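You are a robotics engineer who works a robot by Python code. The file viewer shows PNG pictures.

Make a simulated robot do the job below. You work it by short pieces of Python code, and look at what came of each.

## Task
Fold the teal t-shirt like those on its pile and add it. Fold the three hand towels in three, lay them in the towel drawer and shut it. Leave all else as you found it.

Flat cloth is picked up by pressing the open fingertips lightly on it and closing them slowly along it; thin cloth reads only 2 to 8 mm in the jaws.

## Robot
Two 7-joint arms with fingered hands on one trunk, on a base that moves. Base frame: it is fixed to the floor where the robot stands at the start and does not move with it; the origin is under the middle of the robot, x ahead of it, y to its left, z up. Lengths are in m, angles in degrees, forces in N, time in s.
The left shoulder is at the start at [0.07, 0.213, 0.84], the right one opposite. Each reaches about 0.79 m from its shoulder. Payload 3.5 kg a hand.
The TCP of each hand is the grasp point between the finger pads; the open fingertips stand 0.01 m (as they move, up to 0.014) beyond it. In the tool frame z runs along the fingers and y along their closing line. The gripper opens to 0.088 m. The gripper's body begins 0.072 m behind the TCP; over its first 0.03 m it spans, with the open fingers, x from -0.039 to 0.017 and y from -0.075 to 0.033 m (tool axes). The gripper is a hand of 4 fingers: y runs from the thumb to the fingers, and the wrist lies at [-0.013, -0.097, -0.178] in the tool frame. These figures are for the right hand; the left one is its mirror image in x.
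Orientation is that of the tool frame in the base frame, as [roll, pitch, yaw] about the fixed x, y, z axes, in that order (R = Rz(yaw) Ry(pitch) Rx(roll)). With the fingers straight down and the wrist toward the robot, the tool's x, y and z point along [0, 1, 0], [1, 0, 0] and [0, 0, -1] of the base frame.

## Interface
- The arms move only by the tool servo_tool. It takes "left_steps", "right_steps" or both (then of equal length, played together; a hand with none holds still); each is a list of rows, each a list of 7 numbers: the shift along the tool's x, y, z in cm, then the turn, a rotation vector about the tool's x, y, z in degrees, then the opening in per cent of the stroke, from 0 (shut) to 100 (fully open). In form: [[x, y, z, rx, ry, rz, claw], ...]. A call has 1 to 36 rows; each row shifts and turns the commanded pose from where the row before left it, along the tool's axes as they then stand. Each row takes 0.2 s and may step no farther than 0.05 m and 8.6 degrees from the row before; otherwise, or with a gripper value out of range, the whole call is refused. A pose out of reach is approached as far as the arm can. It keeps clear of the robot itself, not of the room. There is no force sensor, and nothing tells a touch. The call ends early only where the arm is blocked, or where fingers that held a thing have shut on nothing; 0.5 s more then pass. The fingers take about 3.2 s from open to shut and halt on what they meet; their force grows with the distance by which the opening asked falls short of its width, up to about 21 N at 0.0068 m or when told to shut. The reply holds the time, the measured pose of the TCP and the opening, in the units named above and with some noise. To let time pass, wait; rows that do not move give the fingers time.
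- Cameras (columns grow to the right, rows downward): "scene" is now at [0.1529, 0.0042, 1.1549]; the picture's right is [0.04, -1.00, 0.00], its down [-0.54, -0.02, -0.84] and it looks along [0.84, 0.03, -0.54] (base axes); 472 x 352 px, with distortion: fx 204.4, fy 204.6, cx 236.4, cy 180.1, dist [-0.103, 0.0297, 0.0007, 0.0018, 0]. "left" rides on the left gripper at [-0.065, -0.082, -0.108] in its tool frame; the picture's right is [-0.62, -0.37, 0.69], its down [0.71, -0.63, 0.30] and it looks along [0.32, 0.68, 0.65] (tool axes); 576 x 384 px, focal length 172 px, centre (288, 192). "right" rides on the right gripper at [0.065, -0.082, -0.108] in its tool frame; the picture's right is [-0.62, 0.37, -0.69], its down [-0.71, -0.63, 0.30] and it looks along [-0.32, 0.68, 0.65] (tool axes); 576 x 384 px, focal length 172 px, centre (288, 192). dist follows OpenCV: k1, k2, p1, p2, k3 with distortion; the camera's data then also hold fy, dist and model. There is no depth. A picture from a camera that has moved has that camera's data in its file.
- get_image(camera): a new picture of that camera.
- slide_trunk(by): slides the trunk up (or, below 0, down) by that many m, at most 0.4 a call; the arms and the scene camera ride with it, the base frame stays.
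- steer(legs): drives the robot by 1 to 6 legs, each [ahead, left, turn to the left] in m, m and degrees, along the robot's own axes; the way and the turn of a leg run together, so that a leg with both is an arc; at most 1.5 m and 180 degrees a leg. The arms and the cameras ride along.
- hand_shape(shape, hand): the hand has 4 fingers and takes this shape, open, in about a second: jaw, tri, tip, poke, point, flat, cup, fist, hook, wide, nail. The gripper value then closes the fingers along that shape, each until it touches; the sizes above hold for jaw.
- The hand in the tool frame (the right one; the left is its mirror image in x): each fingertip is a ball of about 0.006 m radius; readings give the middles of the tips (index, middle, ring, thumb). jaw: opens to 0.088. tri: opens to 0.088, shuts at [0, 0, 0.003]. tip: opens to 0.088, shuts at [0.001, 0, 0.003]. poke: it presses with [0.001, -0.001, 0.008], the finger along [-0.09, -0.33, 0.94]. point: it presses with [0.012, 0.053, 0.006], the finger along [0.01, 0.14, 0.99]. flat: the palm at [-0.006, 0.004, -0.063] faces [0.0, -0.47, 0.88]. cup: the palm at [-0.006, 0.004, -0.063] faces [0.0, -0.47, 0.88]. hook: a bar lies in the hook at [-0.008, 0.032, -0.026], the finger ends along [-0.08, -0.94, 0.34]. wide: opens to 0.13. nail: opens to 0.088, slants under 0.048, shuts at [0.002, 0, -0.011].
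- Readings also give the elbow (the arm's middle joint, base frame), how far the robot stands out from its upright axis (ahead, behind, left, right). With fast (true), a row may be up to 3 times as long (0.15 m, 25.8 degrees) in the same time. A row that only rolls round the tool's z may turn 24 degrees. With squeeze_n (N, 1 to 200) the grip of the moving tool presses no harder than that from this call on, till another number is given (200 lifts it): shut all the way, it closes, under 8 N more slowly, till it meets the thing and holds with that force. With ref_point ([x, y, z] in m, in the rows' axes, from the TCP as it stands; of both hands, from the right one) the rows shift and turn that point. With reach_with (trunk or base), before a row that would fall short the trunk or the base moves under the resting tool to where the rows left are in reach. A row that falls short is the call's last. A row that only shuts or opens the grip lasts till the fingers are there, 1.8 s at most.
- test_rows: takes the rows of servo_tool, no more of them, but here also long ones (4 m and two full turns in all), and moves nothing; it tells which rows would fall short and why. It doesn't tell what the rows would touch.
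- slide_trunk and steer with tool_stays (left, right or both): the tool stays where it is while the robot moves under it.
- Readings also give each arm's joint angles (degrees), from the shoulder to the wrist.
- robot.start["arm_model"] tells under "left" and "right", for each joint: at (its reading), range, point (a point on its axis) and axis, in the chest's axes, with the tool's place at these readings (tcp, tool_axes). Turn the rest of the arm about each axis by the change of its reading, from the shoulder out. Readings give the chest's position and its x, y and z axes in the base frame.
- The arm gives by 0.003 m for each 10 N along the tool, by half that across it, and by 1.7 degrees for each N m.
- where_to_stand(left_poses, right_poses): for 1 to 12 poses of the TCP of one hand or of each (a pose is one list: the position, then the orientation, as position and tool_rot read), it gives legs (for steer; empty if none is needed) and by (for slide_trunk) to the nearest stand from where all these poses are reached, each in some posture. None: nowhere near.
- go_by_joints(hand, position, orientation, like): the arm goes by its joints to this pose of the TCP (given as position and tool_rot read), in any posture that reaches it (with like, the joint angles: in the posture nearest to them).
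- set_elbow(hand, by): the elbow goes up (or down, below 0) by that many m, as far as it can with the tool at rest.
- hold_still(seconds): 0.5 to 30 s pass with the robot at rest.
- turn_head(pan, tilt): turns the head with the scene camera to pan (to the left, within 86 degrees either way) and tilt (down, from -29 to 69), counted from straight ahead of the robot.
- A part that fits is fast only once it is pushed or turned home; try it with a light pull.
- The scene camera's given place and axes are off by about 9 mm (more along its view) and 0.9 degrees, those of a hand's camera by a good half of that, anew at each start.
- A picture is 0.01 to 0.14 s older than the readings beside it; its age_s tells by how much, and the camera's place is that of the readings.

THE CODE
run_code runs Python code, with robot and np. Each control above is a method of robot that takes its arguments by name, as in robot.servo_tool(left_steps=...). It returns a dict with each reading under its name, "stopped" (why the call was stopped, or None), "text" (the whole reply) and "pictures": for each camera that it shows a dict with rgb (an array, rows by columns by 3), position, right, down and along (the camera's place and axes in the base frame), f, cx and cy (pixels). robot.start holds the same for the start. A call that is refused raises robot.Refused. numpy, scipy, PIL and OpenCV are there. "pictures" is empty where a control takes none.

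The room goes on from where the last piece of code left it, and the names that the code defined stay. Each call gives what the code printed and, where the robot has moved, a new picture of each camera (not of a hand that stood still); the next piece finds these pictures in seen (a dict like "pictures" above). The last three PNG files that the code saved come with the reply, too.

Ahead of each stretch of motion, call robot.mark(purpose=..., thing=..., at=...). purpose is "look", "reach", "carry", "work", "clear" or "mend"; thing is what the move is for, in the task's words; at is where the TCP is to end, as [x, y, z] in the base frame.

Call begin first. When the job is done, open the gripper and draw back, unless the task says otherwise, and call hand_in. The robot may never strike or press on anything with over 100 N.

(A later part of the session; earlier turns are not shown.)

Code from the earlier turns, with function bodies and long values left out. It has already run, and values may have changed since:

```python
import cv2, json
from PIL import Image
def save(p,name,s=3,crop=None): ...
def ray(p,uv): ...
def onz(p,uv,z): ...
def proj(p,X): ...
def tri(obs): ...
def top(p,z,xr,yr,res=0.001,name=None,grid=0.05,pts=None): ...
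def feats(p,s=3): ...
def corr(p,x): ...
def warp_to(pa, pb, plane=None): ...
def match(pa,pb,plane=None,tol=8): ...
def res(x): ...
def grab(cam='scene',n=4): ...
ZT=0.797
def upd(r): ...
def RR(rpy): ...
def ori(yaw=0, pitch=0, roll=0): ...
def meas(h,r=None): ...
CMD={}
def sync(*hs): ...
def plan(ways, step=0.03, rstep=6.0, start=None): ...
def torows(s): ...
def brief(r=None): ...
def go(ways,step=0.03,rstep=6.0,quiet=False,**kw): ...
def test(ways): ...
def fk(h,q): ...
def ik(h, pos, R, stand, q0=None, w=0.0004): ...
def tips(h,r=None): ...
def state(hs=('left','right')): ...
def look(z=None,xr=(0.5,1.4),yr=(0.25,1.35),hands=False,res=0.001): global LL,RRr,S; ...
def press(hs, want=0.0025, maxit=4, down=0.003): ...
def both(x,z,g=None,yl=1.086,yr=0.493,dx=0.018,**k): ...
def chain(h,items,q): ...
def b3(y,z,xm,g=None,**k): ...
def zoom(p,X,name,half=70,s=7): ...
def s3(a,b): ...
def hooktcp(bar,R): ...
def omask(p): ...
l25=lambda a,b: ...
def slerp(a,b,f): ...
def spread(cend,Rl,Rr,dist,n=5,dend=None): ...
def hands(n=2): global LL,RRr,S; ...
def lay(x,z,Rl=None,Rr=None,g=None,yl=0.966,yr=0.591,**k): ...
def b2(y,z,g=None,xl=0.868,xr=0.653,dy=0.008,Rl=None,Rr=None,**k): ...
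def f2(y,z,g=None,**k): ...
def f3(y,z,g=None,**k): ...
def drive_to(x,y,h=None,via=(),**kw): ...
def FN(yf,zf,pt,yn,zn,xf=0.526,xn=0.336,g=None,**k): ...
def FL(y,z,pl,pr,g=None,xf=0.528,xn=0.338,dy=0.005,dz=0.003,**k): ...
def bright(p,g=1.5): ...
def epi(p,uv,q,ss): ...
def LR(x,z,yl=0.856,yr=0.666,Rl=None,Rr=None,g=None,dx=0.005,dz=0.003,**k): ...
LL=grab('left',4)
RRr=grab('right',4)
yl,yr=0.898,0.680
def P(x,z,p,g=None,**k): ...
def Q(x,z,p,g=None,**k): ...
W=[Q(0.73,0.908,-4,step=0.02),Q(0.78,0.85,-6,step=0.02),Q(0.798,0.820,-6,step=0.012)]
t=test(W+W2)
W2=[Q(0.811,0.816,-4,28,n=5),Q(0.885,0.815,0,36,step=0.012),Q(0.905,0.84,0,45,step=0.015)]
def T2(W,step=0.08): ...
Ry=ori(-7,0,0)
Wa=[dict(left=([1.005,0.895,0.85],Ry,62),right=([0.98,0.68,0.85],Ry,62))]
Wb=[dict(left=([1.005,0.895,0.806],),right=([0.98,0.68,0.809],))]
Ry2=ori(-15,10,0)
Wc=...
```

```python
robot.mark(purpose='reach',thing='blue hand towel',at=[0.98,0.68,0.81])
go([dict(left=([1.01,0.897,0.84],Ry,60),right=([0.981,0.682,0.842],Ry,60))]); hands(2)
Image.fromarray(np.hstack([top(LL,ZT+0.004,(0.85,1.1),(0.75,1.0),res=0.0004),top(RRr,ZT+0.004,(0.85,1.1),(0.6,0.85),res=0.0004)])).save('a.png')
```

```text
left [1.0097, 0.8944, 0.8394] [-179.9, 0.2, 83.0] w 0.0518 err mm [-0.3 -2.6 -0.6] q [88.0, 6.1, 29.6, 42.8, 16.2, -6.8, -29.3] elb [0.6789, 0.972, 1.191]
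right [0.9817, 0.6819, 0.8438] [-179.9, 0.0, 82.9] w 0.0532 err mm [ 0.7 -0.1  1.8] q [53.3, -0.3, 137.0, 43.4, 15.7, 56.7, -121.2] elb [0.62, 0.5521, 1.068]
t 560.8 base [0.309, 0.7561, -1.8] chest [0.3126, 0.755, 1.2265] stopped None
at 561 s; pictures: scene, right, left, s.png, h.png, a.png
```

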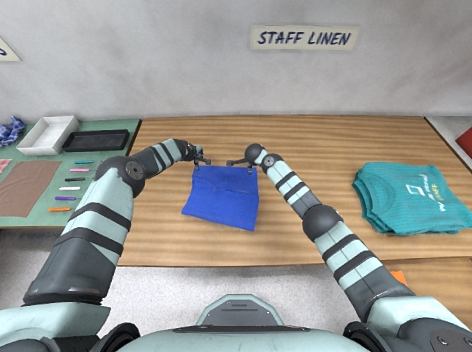

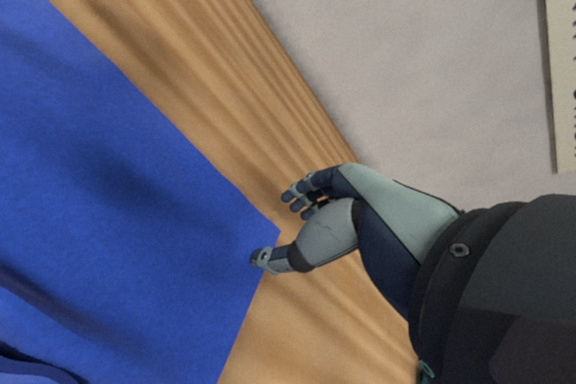

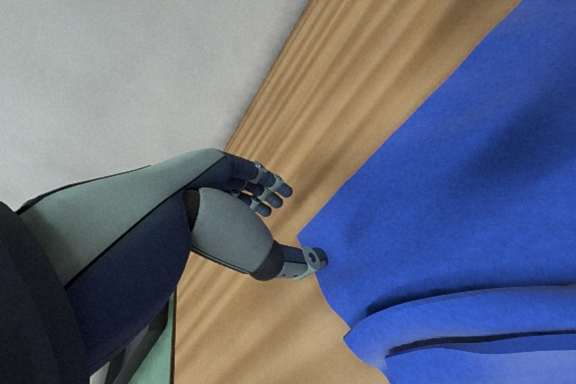

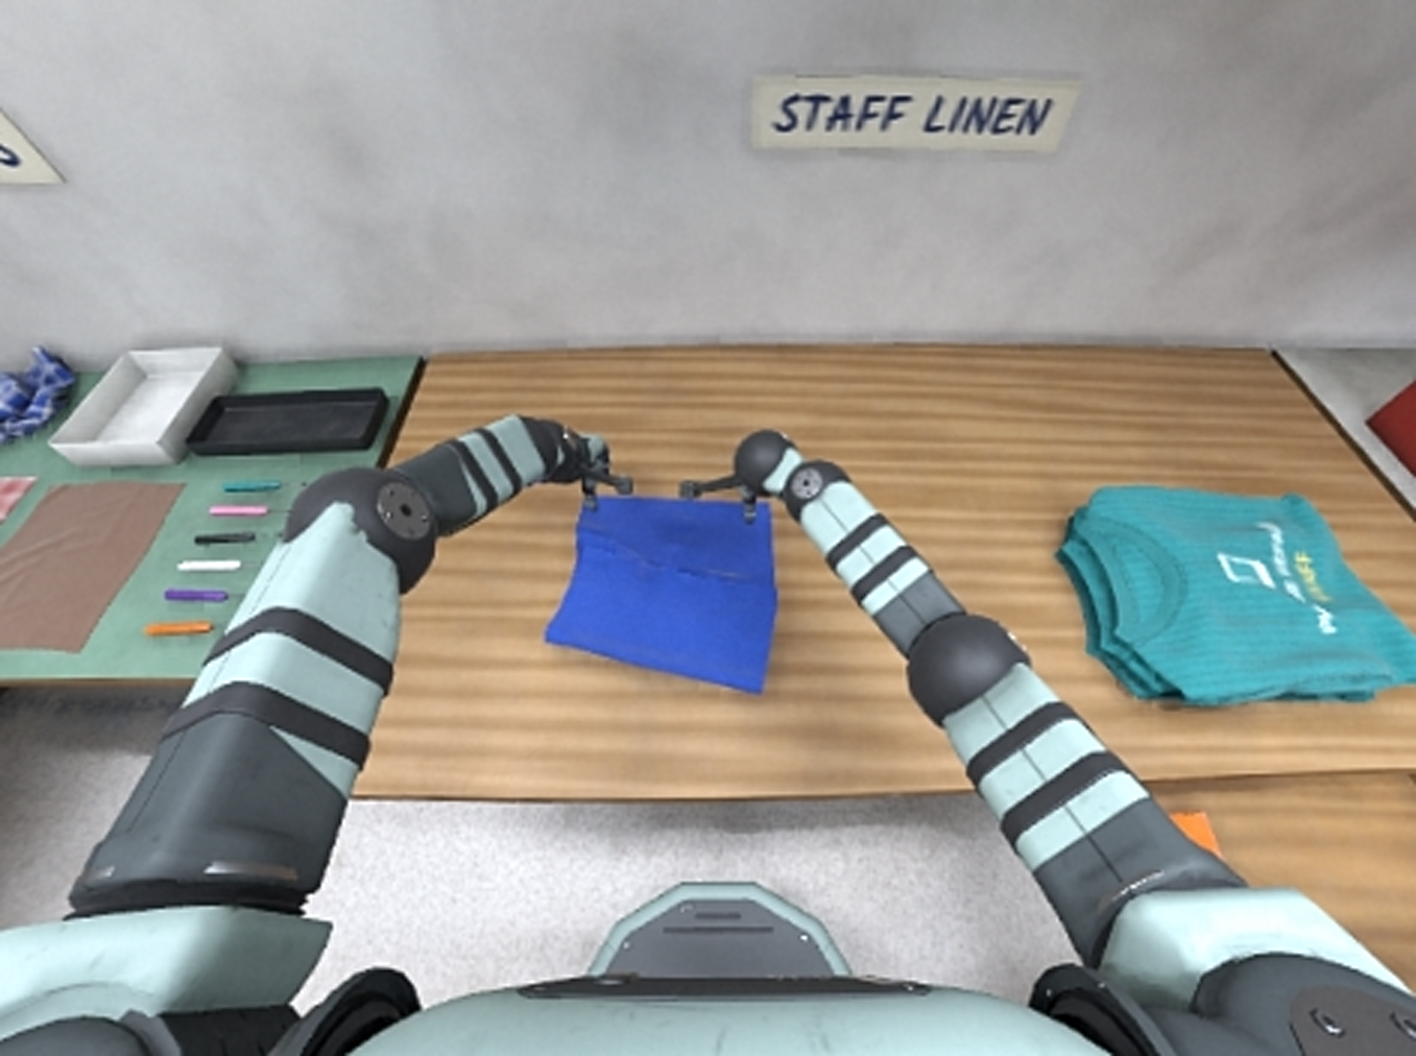

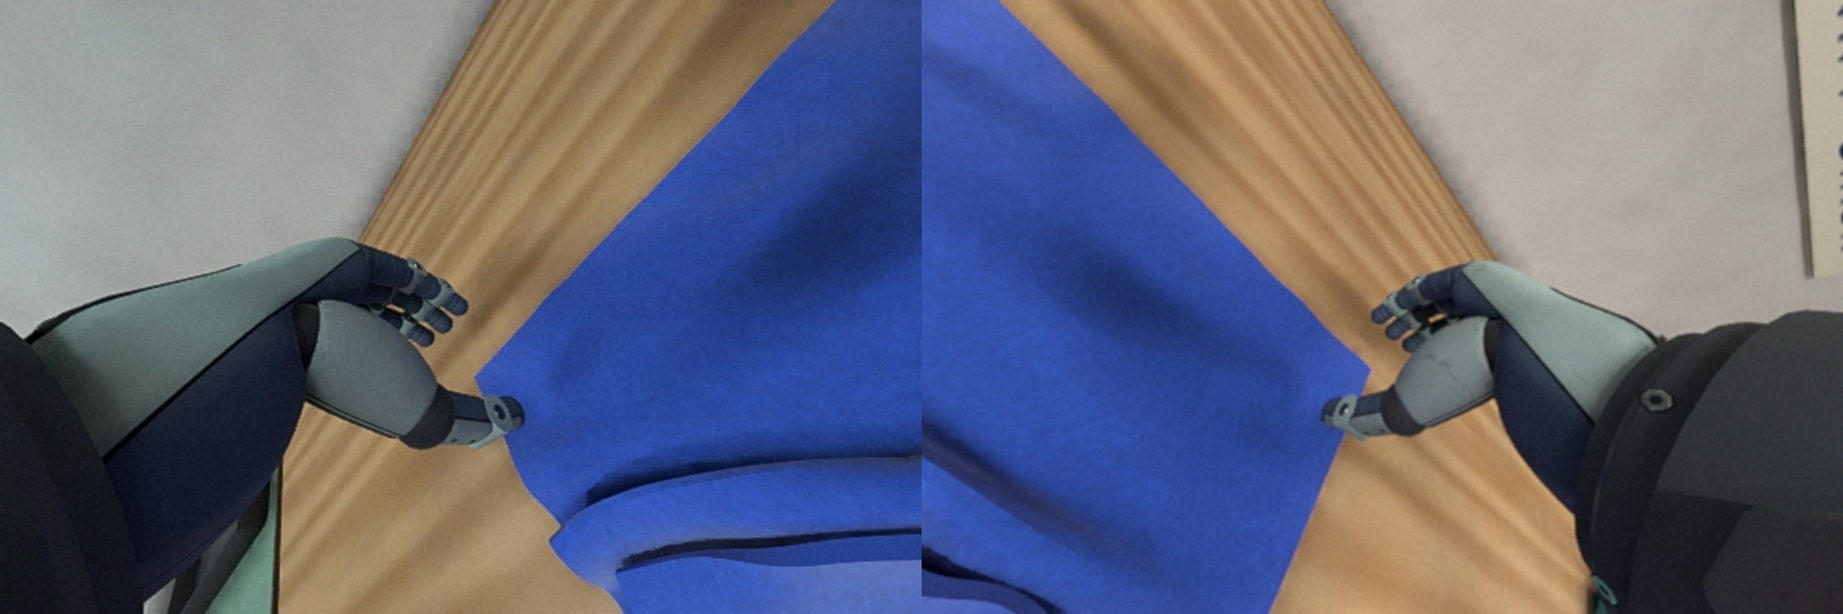

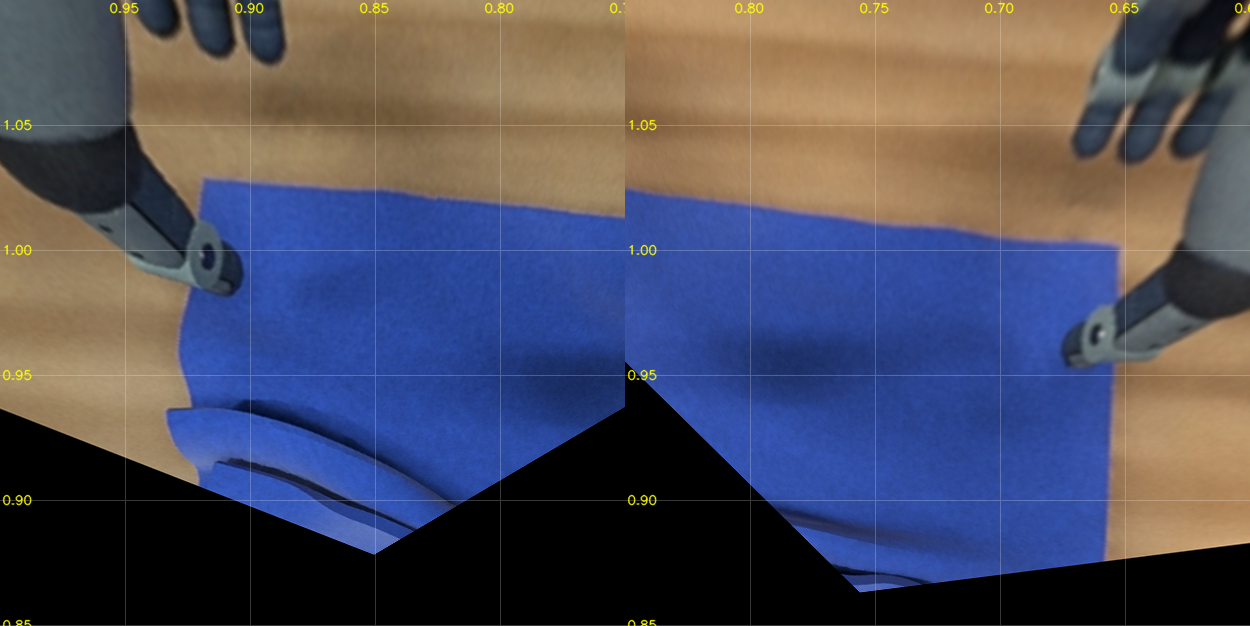

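```python
go([dict(left=([1.008,0.896,0.815],),right=([0.984,0.680,0.817],),step=0.015),dict(left=([1.008,0.896,0.8055],),right=([0.984,0.680,0.8075],),step=0.005)],quiet=True)
state(['left','right'])
el=meas('left')[0][2]-CMD['left'][0][2]; er=meas('right')[0][2]-CMD['right'][0][2]
w={}
if el<0.0005: w['left']=(CMD['left'][0]-[0,0,0.0025],)
if er<0.0027: w['right']=(CMD['right'][0]-[0,0,0.0025],)
if w: go([w],quiet=True); state(['left','right'])
go([dict(left=(CMD['left'][0]+[0,0,0.001],None,0),right=(CMD['right'][0]+[0,0,0.001],None,0),n=12),dict(left=(None,None,0),right=(None,None,0),n=2)],quiet=True)
state(['left','right']); hands(2)
Image.fromarray(np.hstack([cv2.resize(LL['rgb'][140:300,220:380],None,fx=5,fy=5,interpolation=cv2.INTER_CUBIC),cv2.resize(RRr['rgb'][140:300,196:356],None,fx=5,fy=5,interpolation=cv2.INTER_CUBIC)])).save('a.png')
```

```text
left cmd z 0.8055 err [ 0.6 -2.9  2.3] rot [ 0.1 -0.3  0. ] tipz [0.8047 0.8044 0.8075 0.8062] w 0.0518
right cmd z 0.8075 err [1.6 0.2 4.6] rot [-0.   0.1  0.1] tipz [0.8097 0.8083 0.8118 0.8095] w 0.0532
left cmd z 0.8065 err [ 0.9 -3.3  0.8] rot [-0.1 -0.3 -0. ] tipz [0.8043 0.8054 0.8072 0.8067] w 0.0067
right cmd z 0.8085 err [-0.6 -0.8  1.9] rot [ 0. -0. -0.] tipz [0.8075 0.8092 0.8088 0.8116] w 0.0101
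at 569 s; pictures: scene, right, left, s.png, h.png, a.png
```

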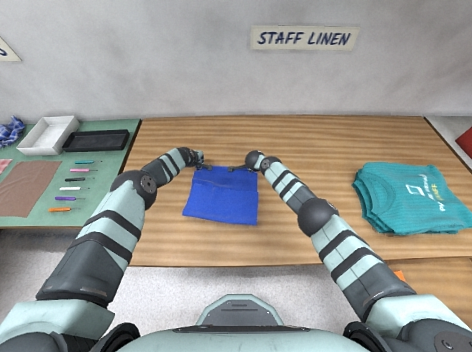

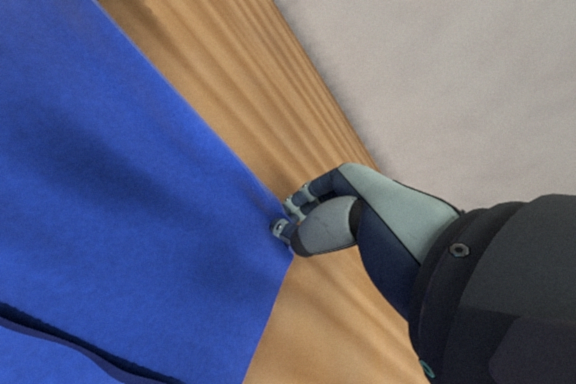

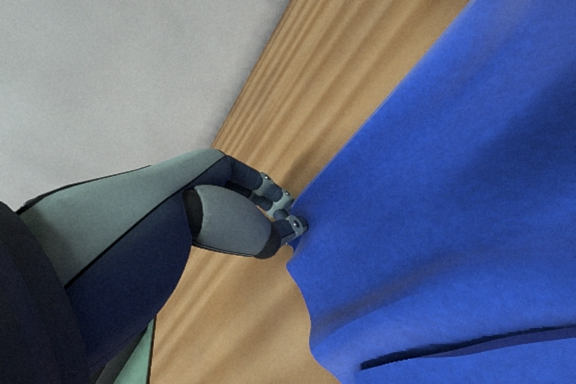

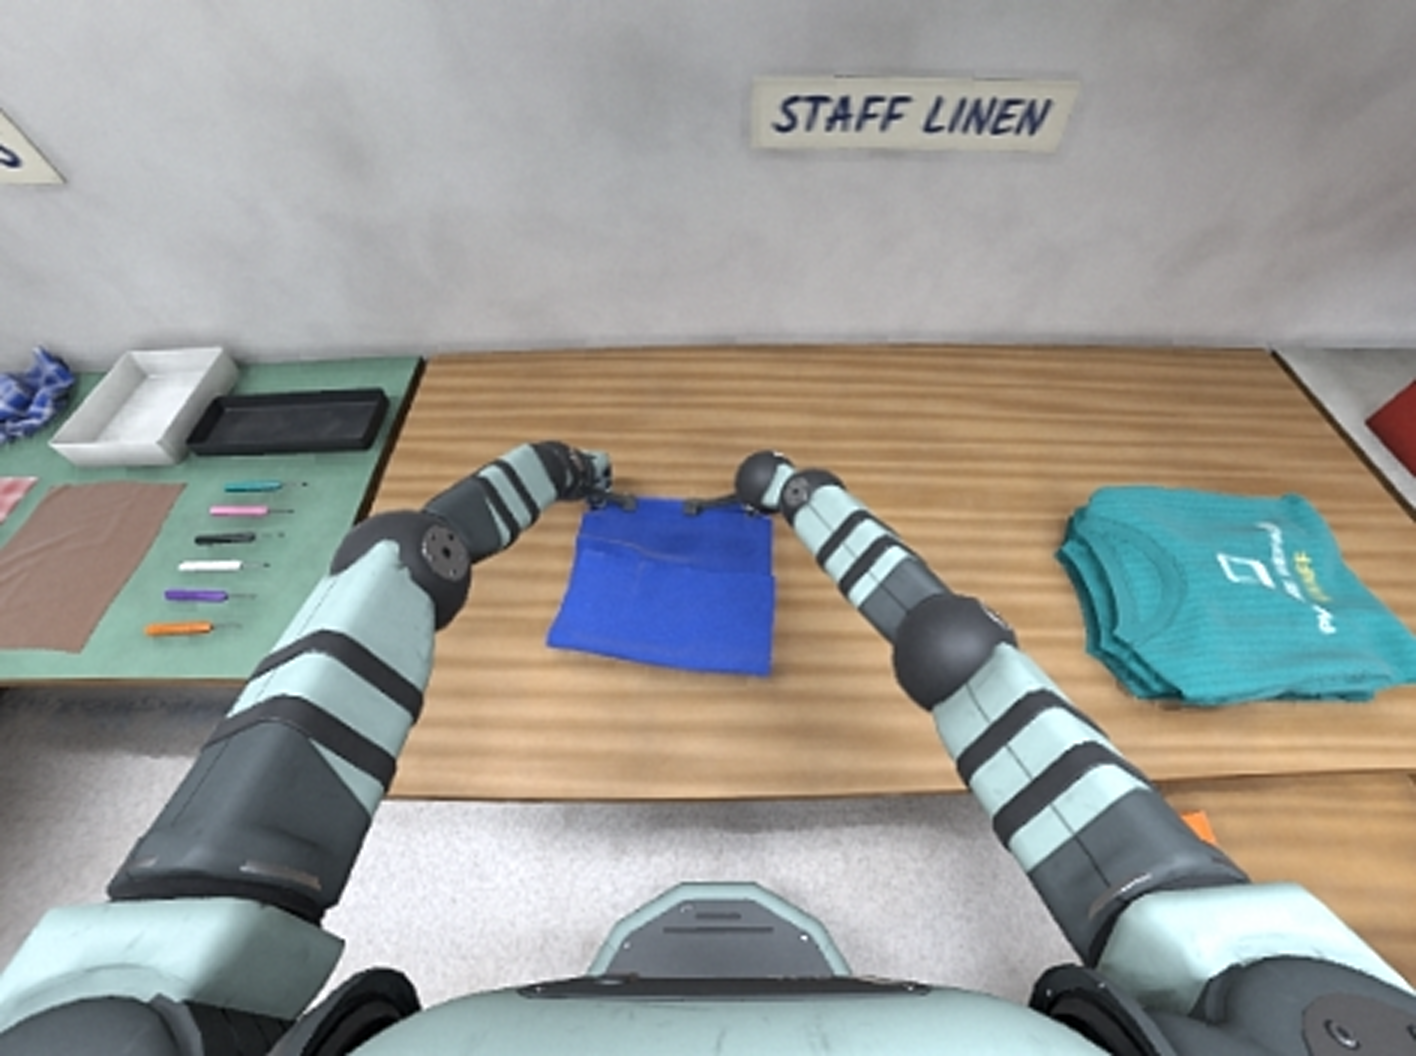

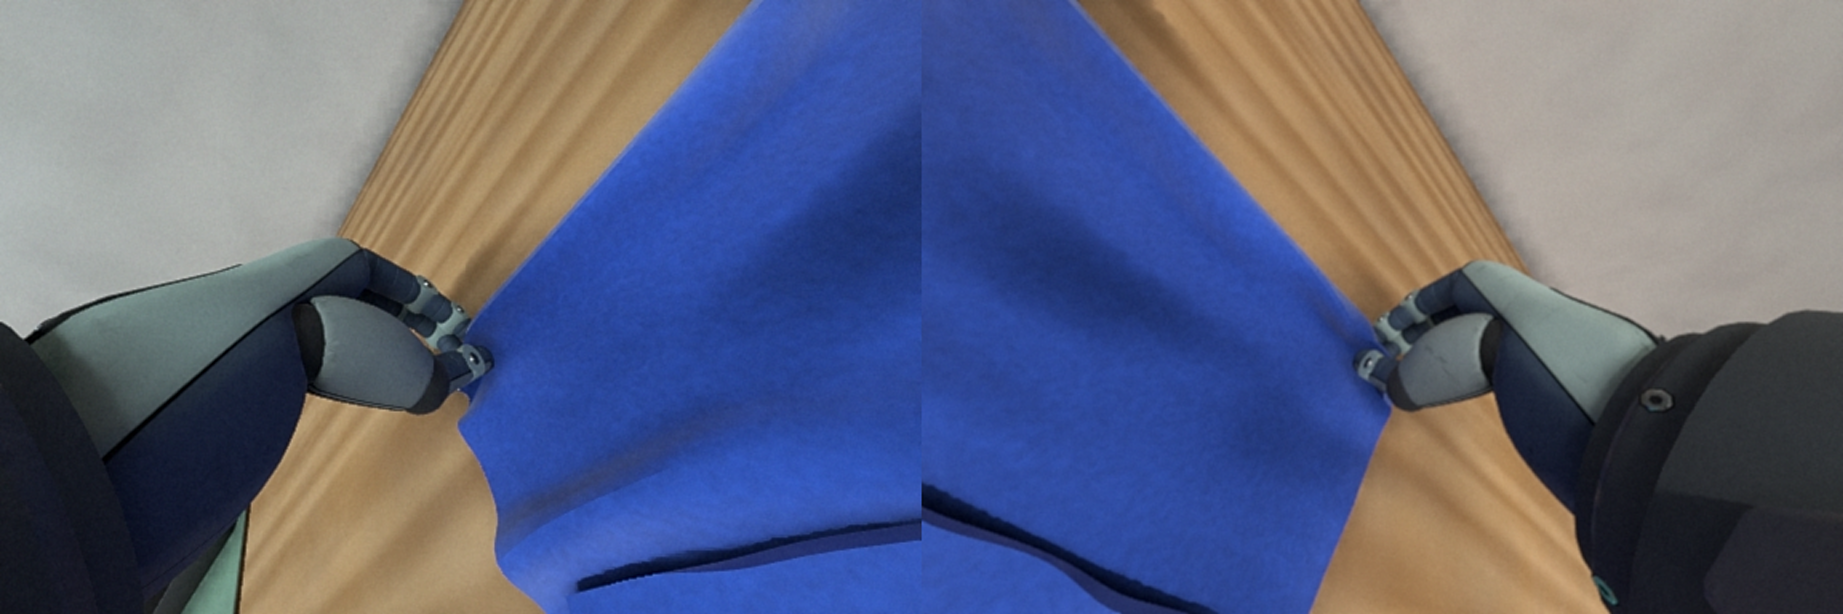

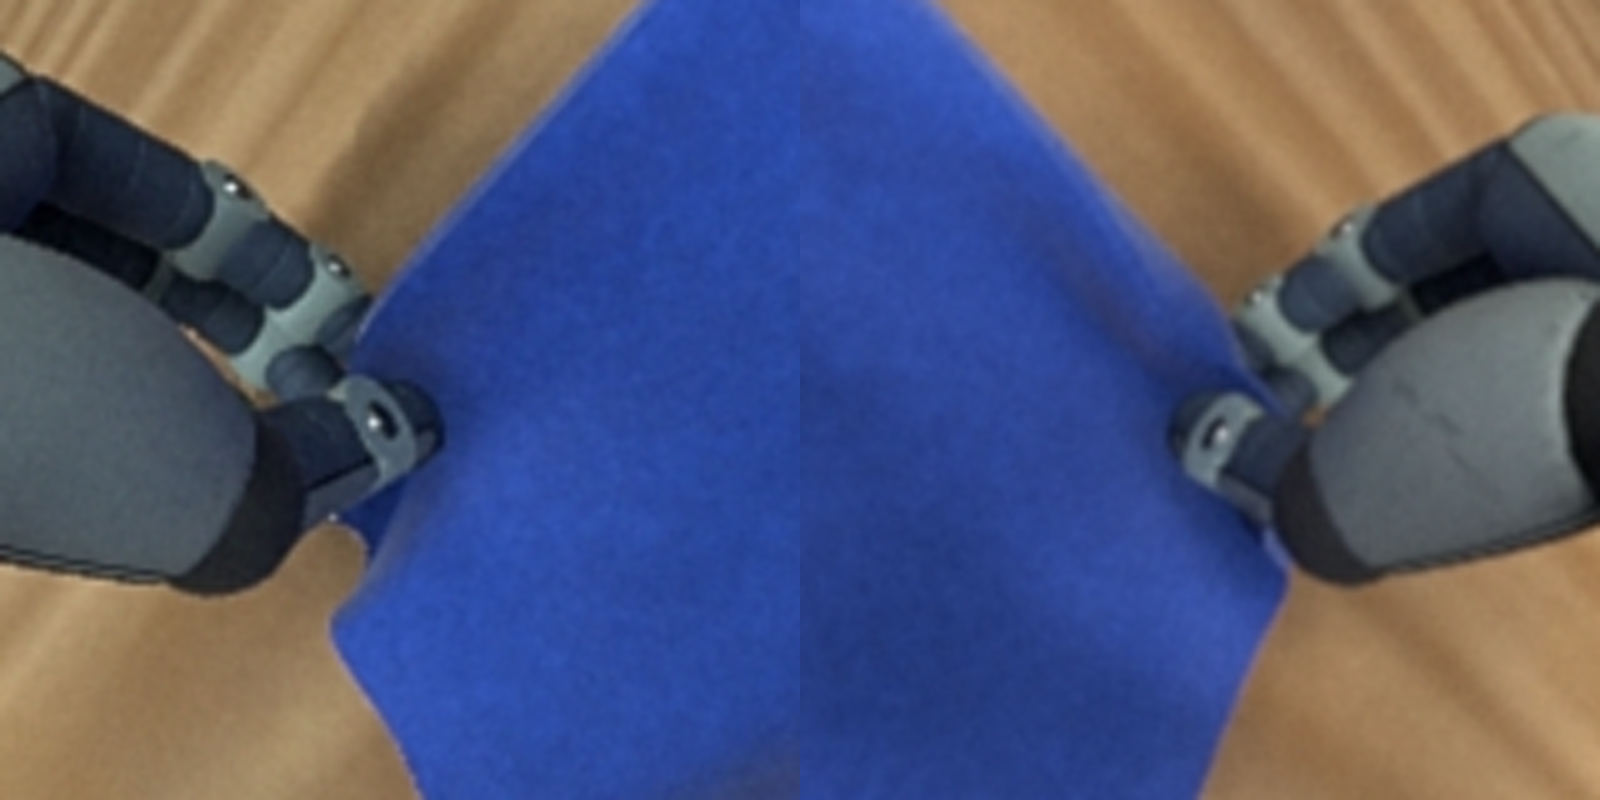

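```python
e=np.array([0.985,-0.174,0]); Hl=np.array([0.928,0.896,0.805]); Hr=np.array([0.887,0.681,0.807])
def ARC(th,r,p,g=None,yaw=-10,**k):
    d=e*r*np.cos(np.radians(th))+np.array([0,0,r*np.sin(np.radians(th))])
    return dict(left=(Hl+d,ori(yaw,p,0),g),right=(Hr+d,ori(yaw,p,0),g),**k)
robot.mark(purpose='work',thing='blue hand towel',at=[0.90,0.68,0.925])
W=[dict(left=([1.015,0.89,0.83],ori(-8,5,0)),right=([0.983,0.675,0.83],ori(-8,5,0)),step=0.012),ARC(40,0.116,12,step=0.02),ARC(65,0.118,15,step=0.02),ARC(85,0.116,15,step=0.02)]
if T2(W):
    go(W); look(xr=(0.6,1.1),yr=(0.55,1.05),res=0.0006,hands=True)
```

```text
every row is in reach
left [0.9367, 0.8921, 0.9203] [165.0, 0.2, 80.1] w 0.0064 err mm [-1.3 -2.1 -0.3] q [109.9, 21.6, 28.4, 94.1, 9.3, 30.7, -32.1] elb [0.6599, 1.051, 1.2991]
right [0.895, 0.6781, 0.9246] [165.0, 0.1, 80.0] w 0.0098 err mm [-2.  -1.1  2. ] q [46.5, 20.8, 120.3, 95.5, 14.6, 80.0, -99.5] elb [0.5841, 0.451, 1.0419]
t 572.5 base [0.309, 0.7561, -1.8] chest [0.312, 0.7552, 1.2273] stopped None
at 573 s; pictures: scene, right, left, s.png, t.png, h.png
```

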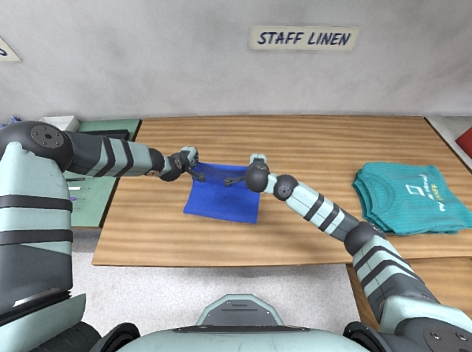

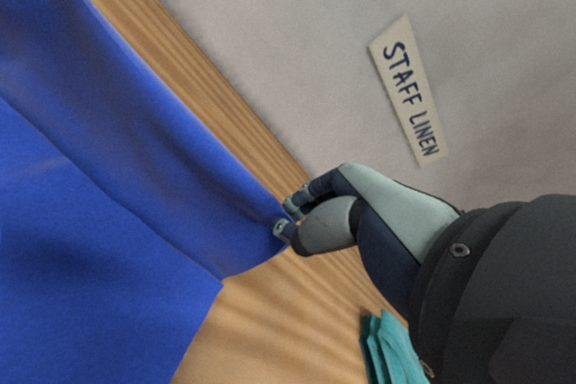

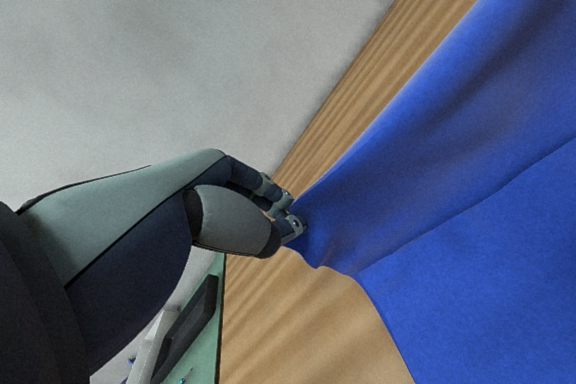

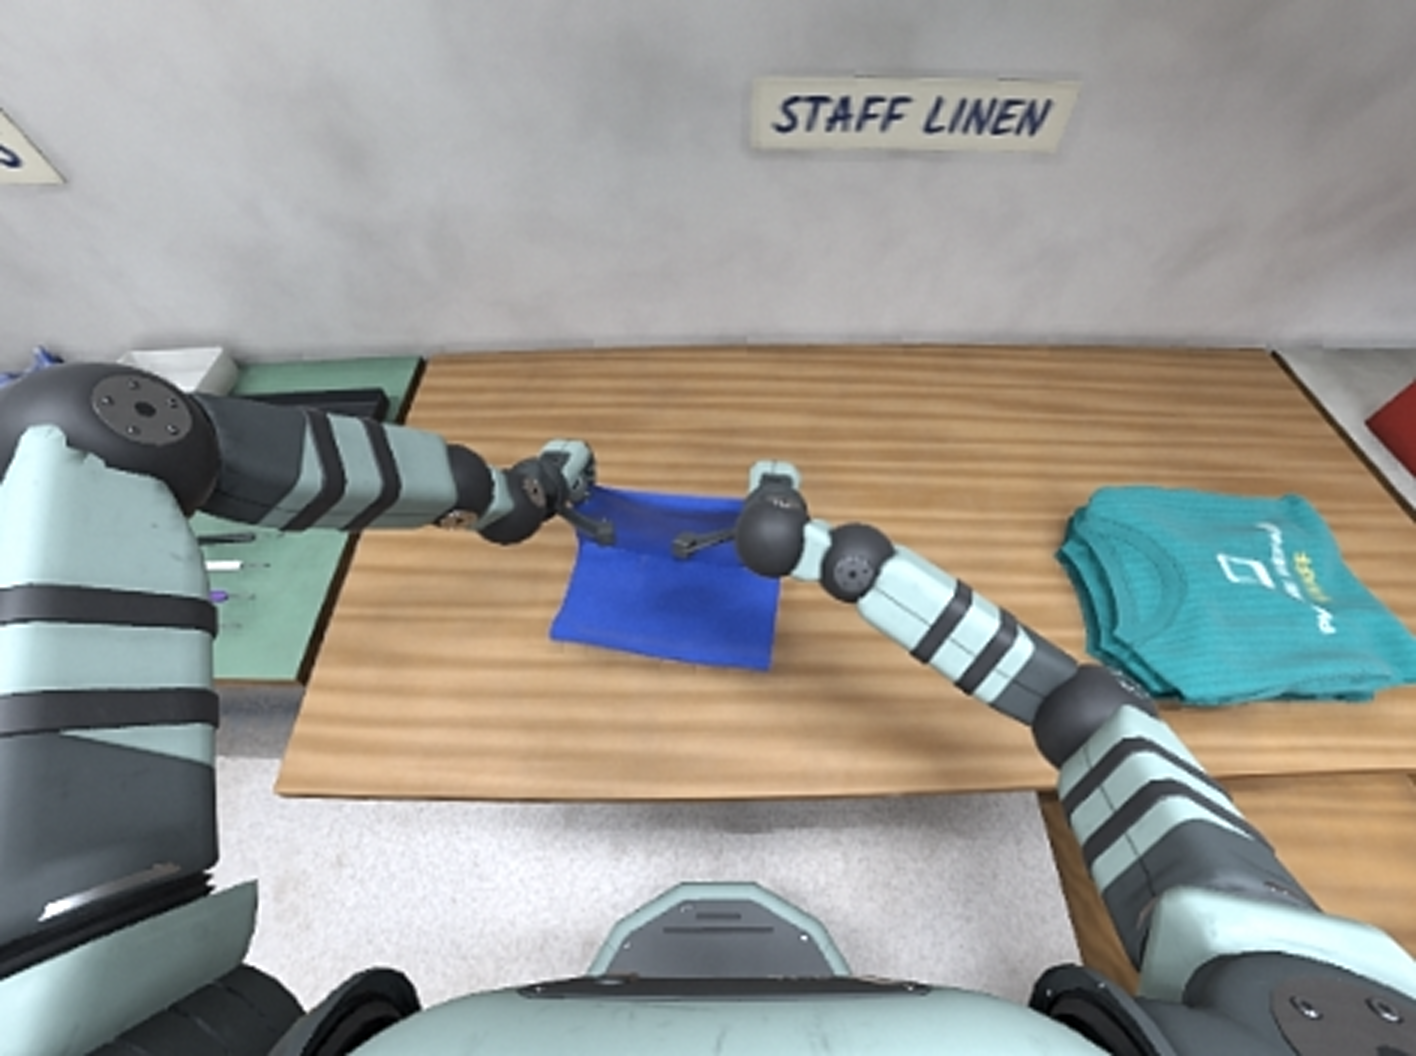

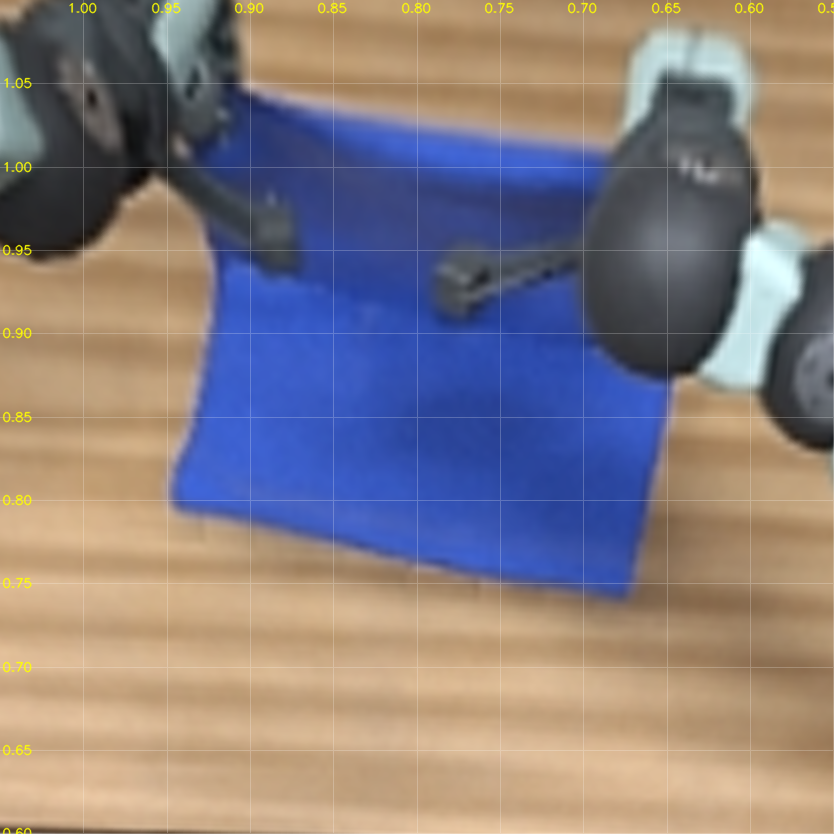

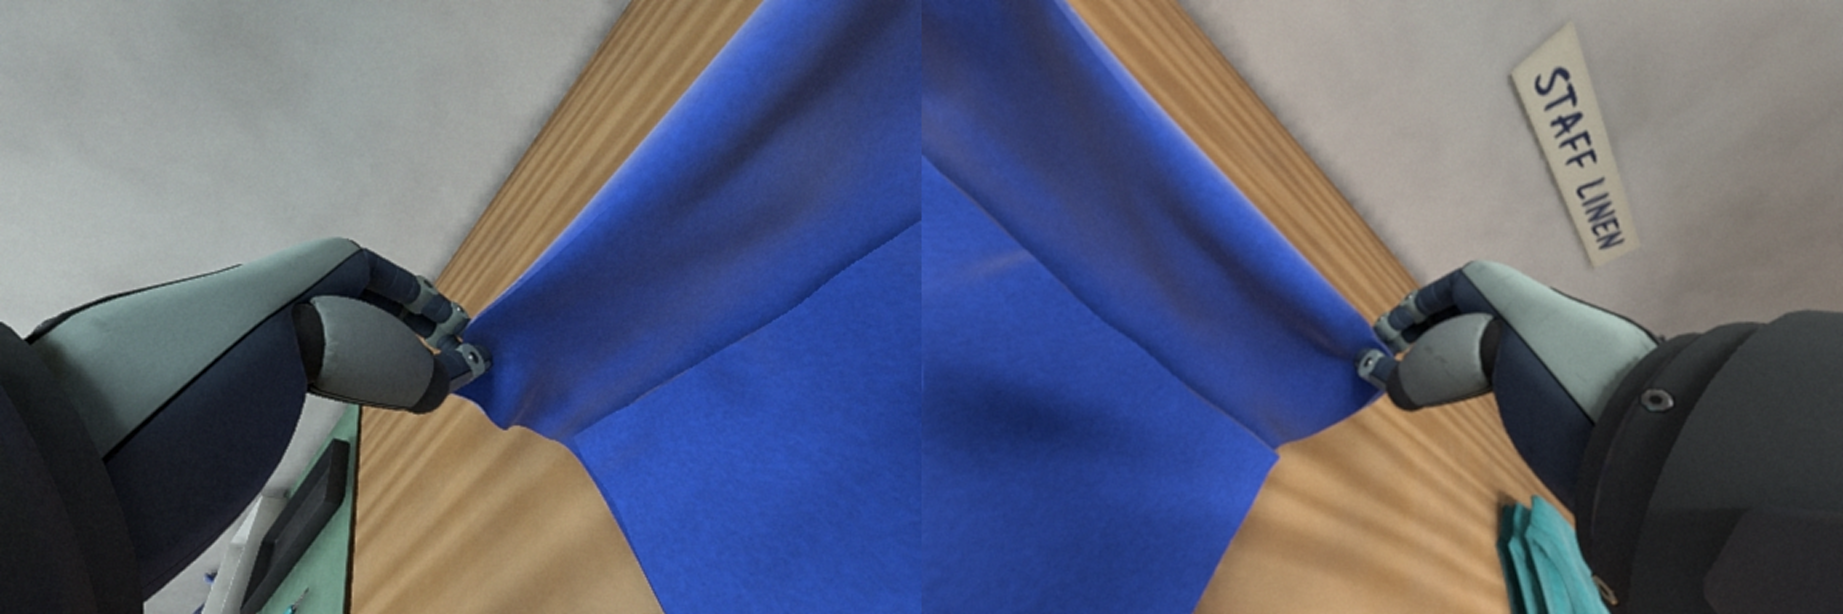

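```python
e=np.array([0.982,-0.19,0]); Hl=np.array([0.936,0.895,0.81]); Hr=np.array([0.889,0.680,0.81])
def AT(s,z,p,g=None,yaw=-11,**k):
    return dict(left=(np.r_[(Hl+e*s)[:2],z],ori(yaw,p,0),g),right=(np.r_[(Hr+e*s)[:2],z],ori(yaw,p,0),g),**k)
robot.mark(purpose='work',thing='blue hand towel',at=[0.795,0.70,0.828])
W=[AT(-0.035,0.905,20,step=0.02),AT(-0.078,0.86,22,step=0.02),AT(-0.096,0.829,20,step=0.012)]
W2=[AT(-0.108,0.825,6,26,n=5),AT(-0.17,0.823,0,32,step=0.012),AT(-0.185,0.85,0,45,step=0.015)]
if T2(W+W2):
    go(W); state(['left','right']); look(xr=(0.6,1.1),yr=(0.55,1.05),res=0.0006,hands=True)
```

```text
every row is in reach
left [0.8404, 0.9108, 0.8287] [160.0, 0.1, 79.1] w 0.0062 err mm [-1.3 -2.4 -0.3] q [97.2, 21.9, 13.8, 104.8, -24.2, 54.5, -50.4] elb [0.6661, 1.0591, 1.2331]
right [0.7937, 0.6977, 0.8312] [160.0, -0.1, 79.0] w 0.0098 err mm [-1.  -0.5  2.2] q [62.1, 22.3, 69.9, 103.0, -2.9, 87.2, -69.2] elb [0.6129, 0.444, 1.085]
t 574.9 base [0.309, 0.7561, -1.8] chest [0.3121, 0.7553, 1.2265] stopped None
left cmd z 0.8290 err [-1.3 -2.4 -0.3] rot [-0.  -0.1 -0.1] tipz [0.8293 0.8296 0.8294 0.8266] w 0.0062
right cmd z 0.8290 err [-1.  -0.5  2.2] rot [-0.   0.1  0. ] tipz [0.8327 0.8324 0.8316 0.8313] w 0.0098
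at 575 s; pictures: scene, right, left, s.png, t.png, h.png
```

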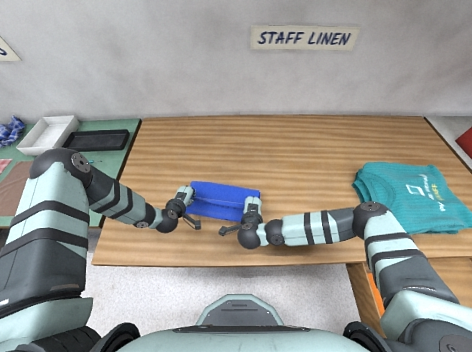

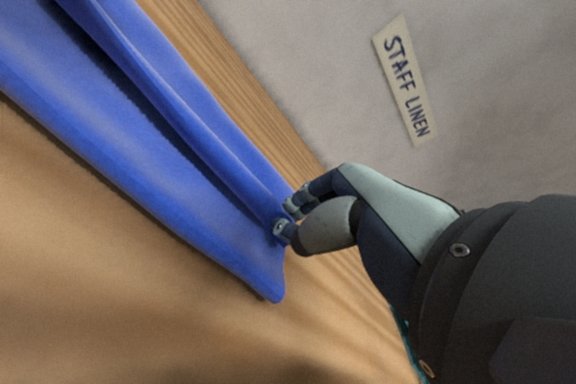

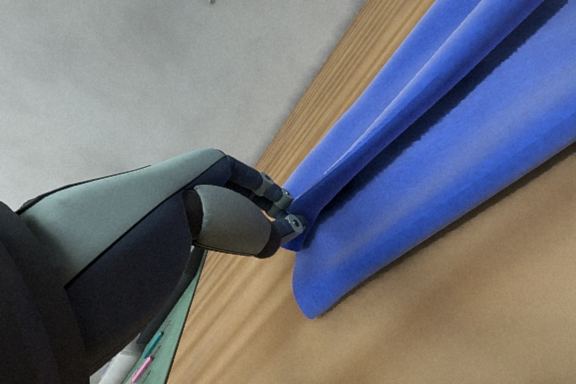

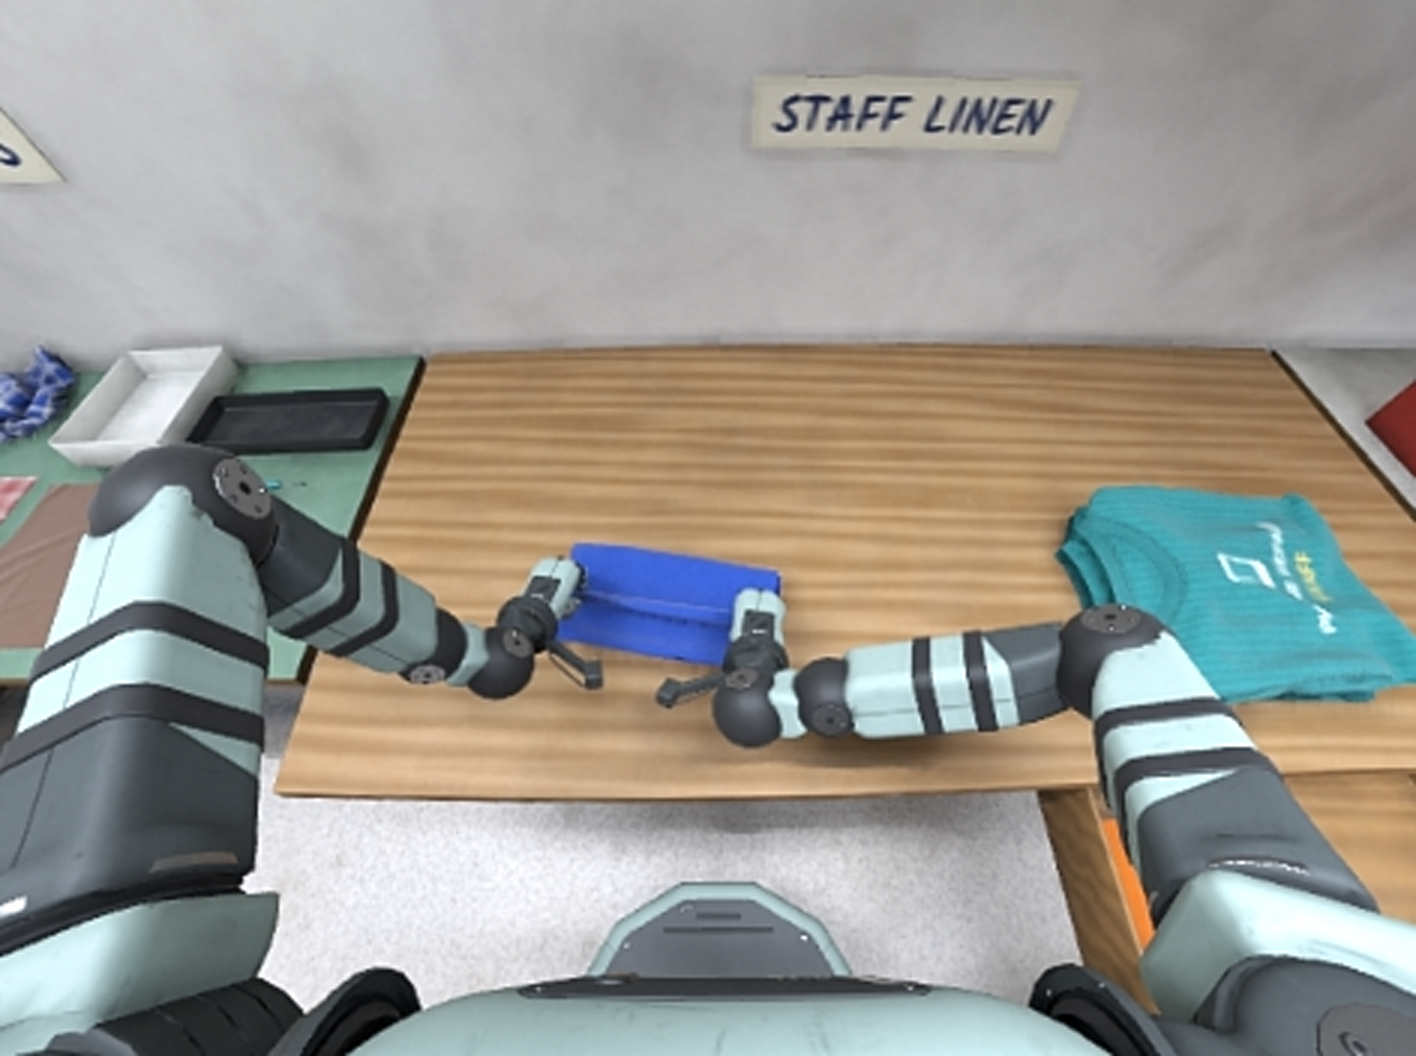

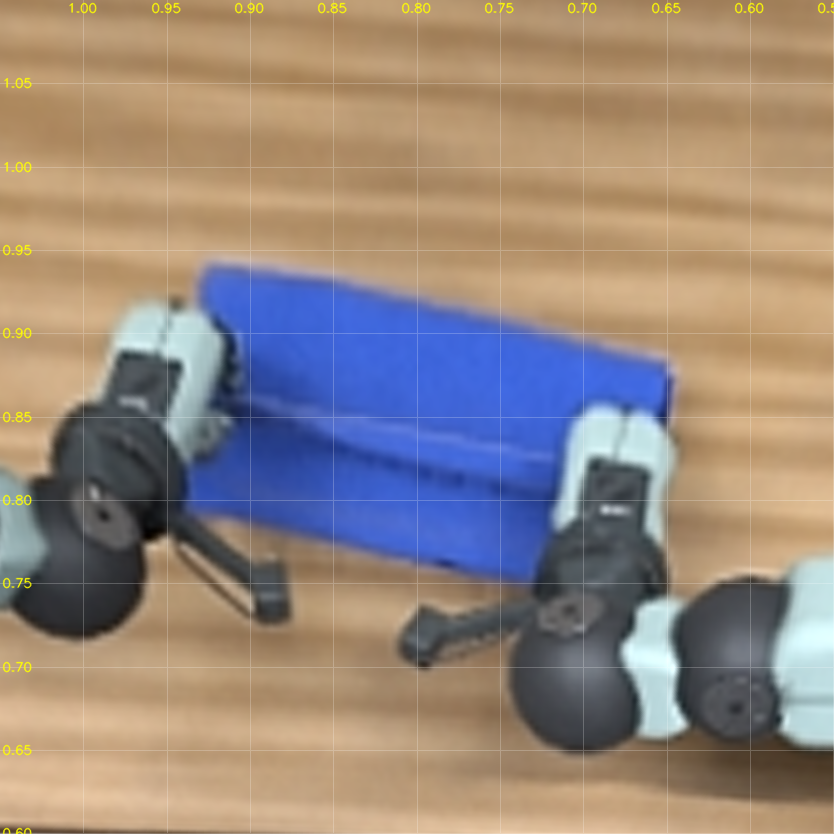

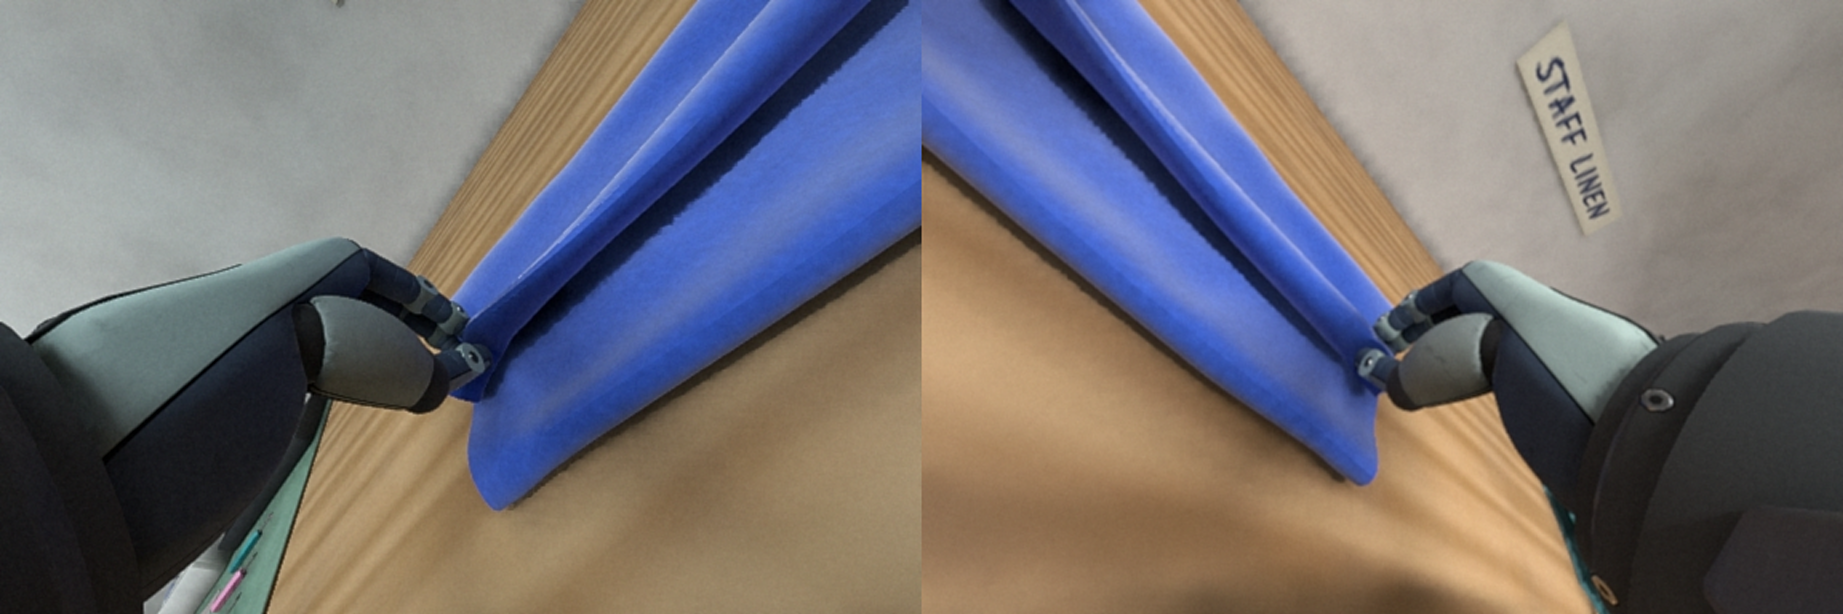

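```python
W2=[AT(-0.108,0.826,8,26,n=5),AT(-0.14,0.825,0,30,step=0.012),AT(-0.168,0.828,-3,34,step=0.012),AT(-0.175,0.865,0,50,step=0.015)]
if T2(W2):
    go(W2); look(z=ZT+0.012,xr=(0.6,1.1),yr=(0.55,1.05),res=0.0006,hands=True)
```

```text
every row is in reach
left [0.7629, 0.9259, 0.8646] [-179.8, 0.0, 79.1] w 0.0426 err mm [-1.3 -2.4 -0.4] q [112.9, 29.2, 21.5, 121.8, 13.1, 40.5, -30.9] elb [0.6419, 1.0911, 1.3039]
right [0.7164, 0.7129, 0.8667] [180.0, -0.2, 79.0] w 0.0431 err mm [-0.8 -0.4  1.7] q [26.3, 20.9, 118.9, 117.8, 10.7, 99.4, -98.9] elb [0.5061, 0.4532, 0.9781]
t 578.8 base [0.309, 0.7561, -1.8] chest [0.3114, 0.7555, 1.2266] stopped None
at 579 s; pictures: scene, right, left, s.png, t.png, h.png
```

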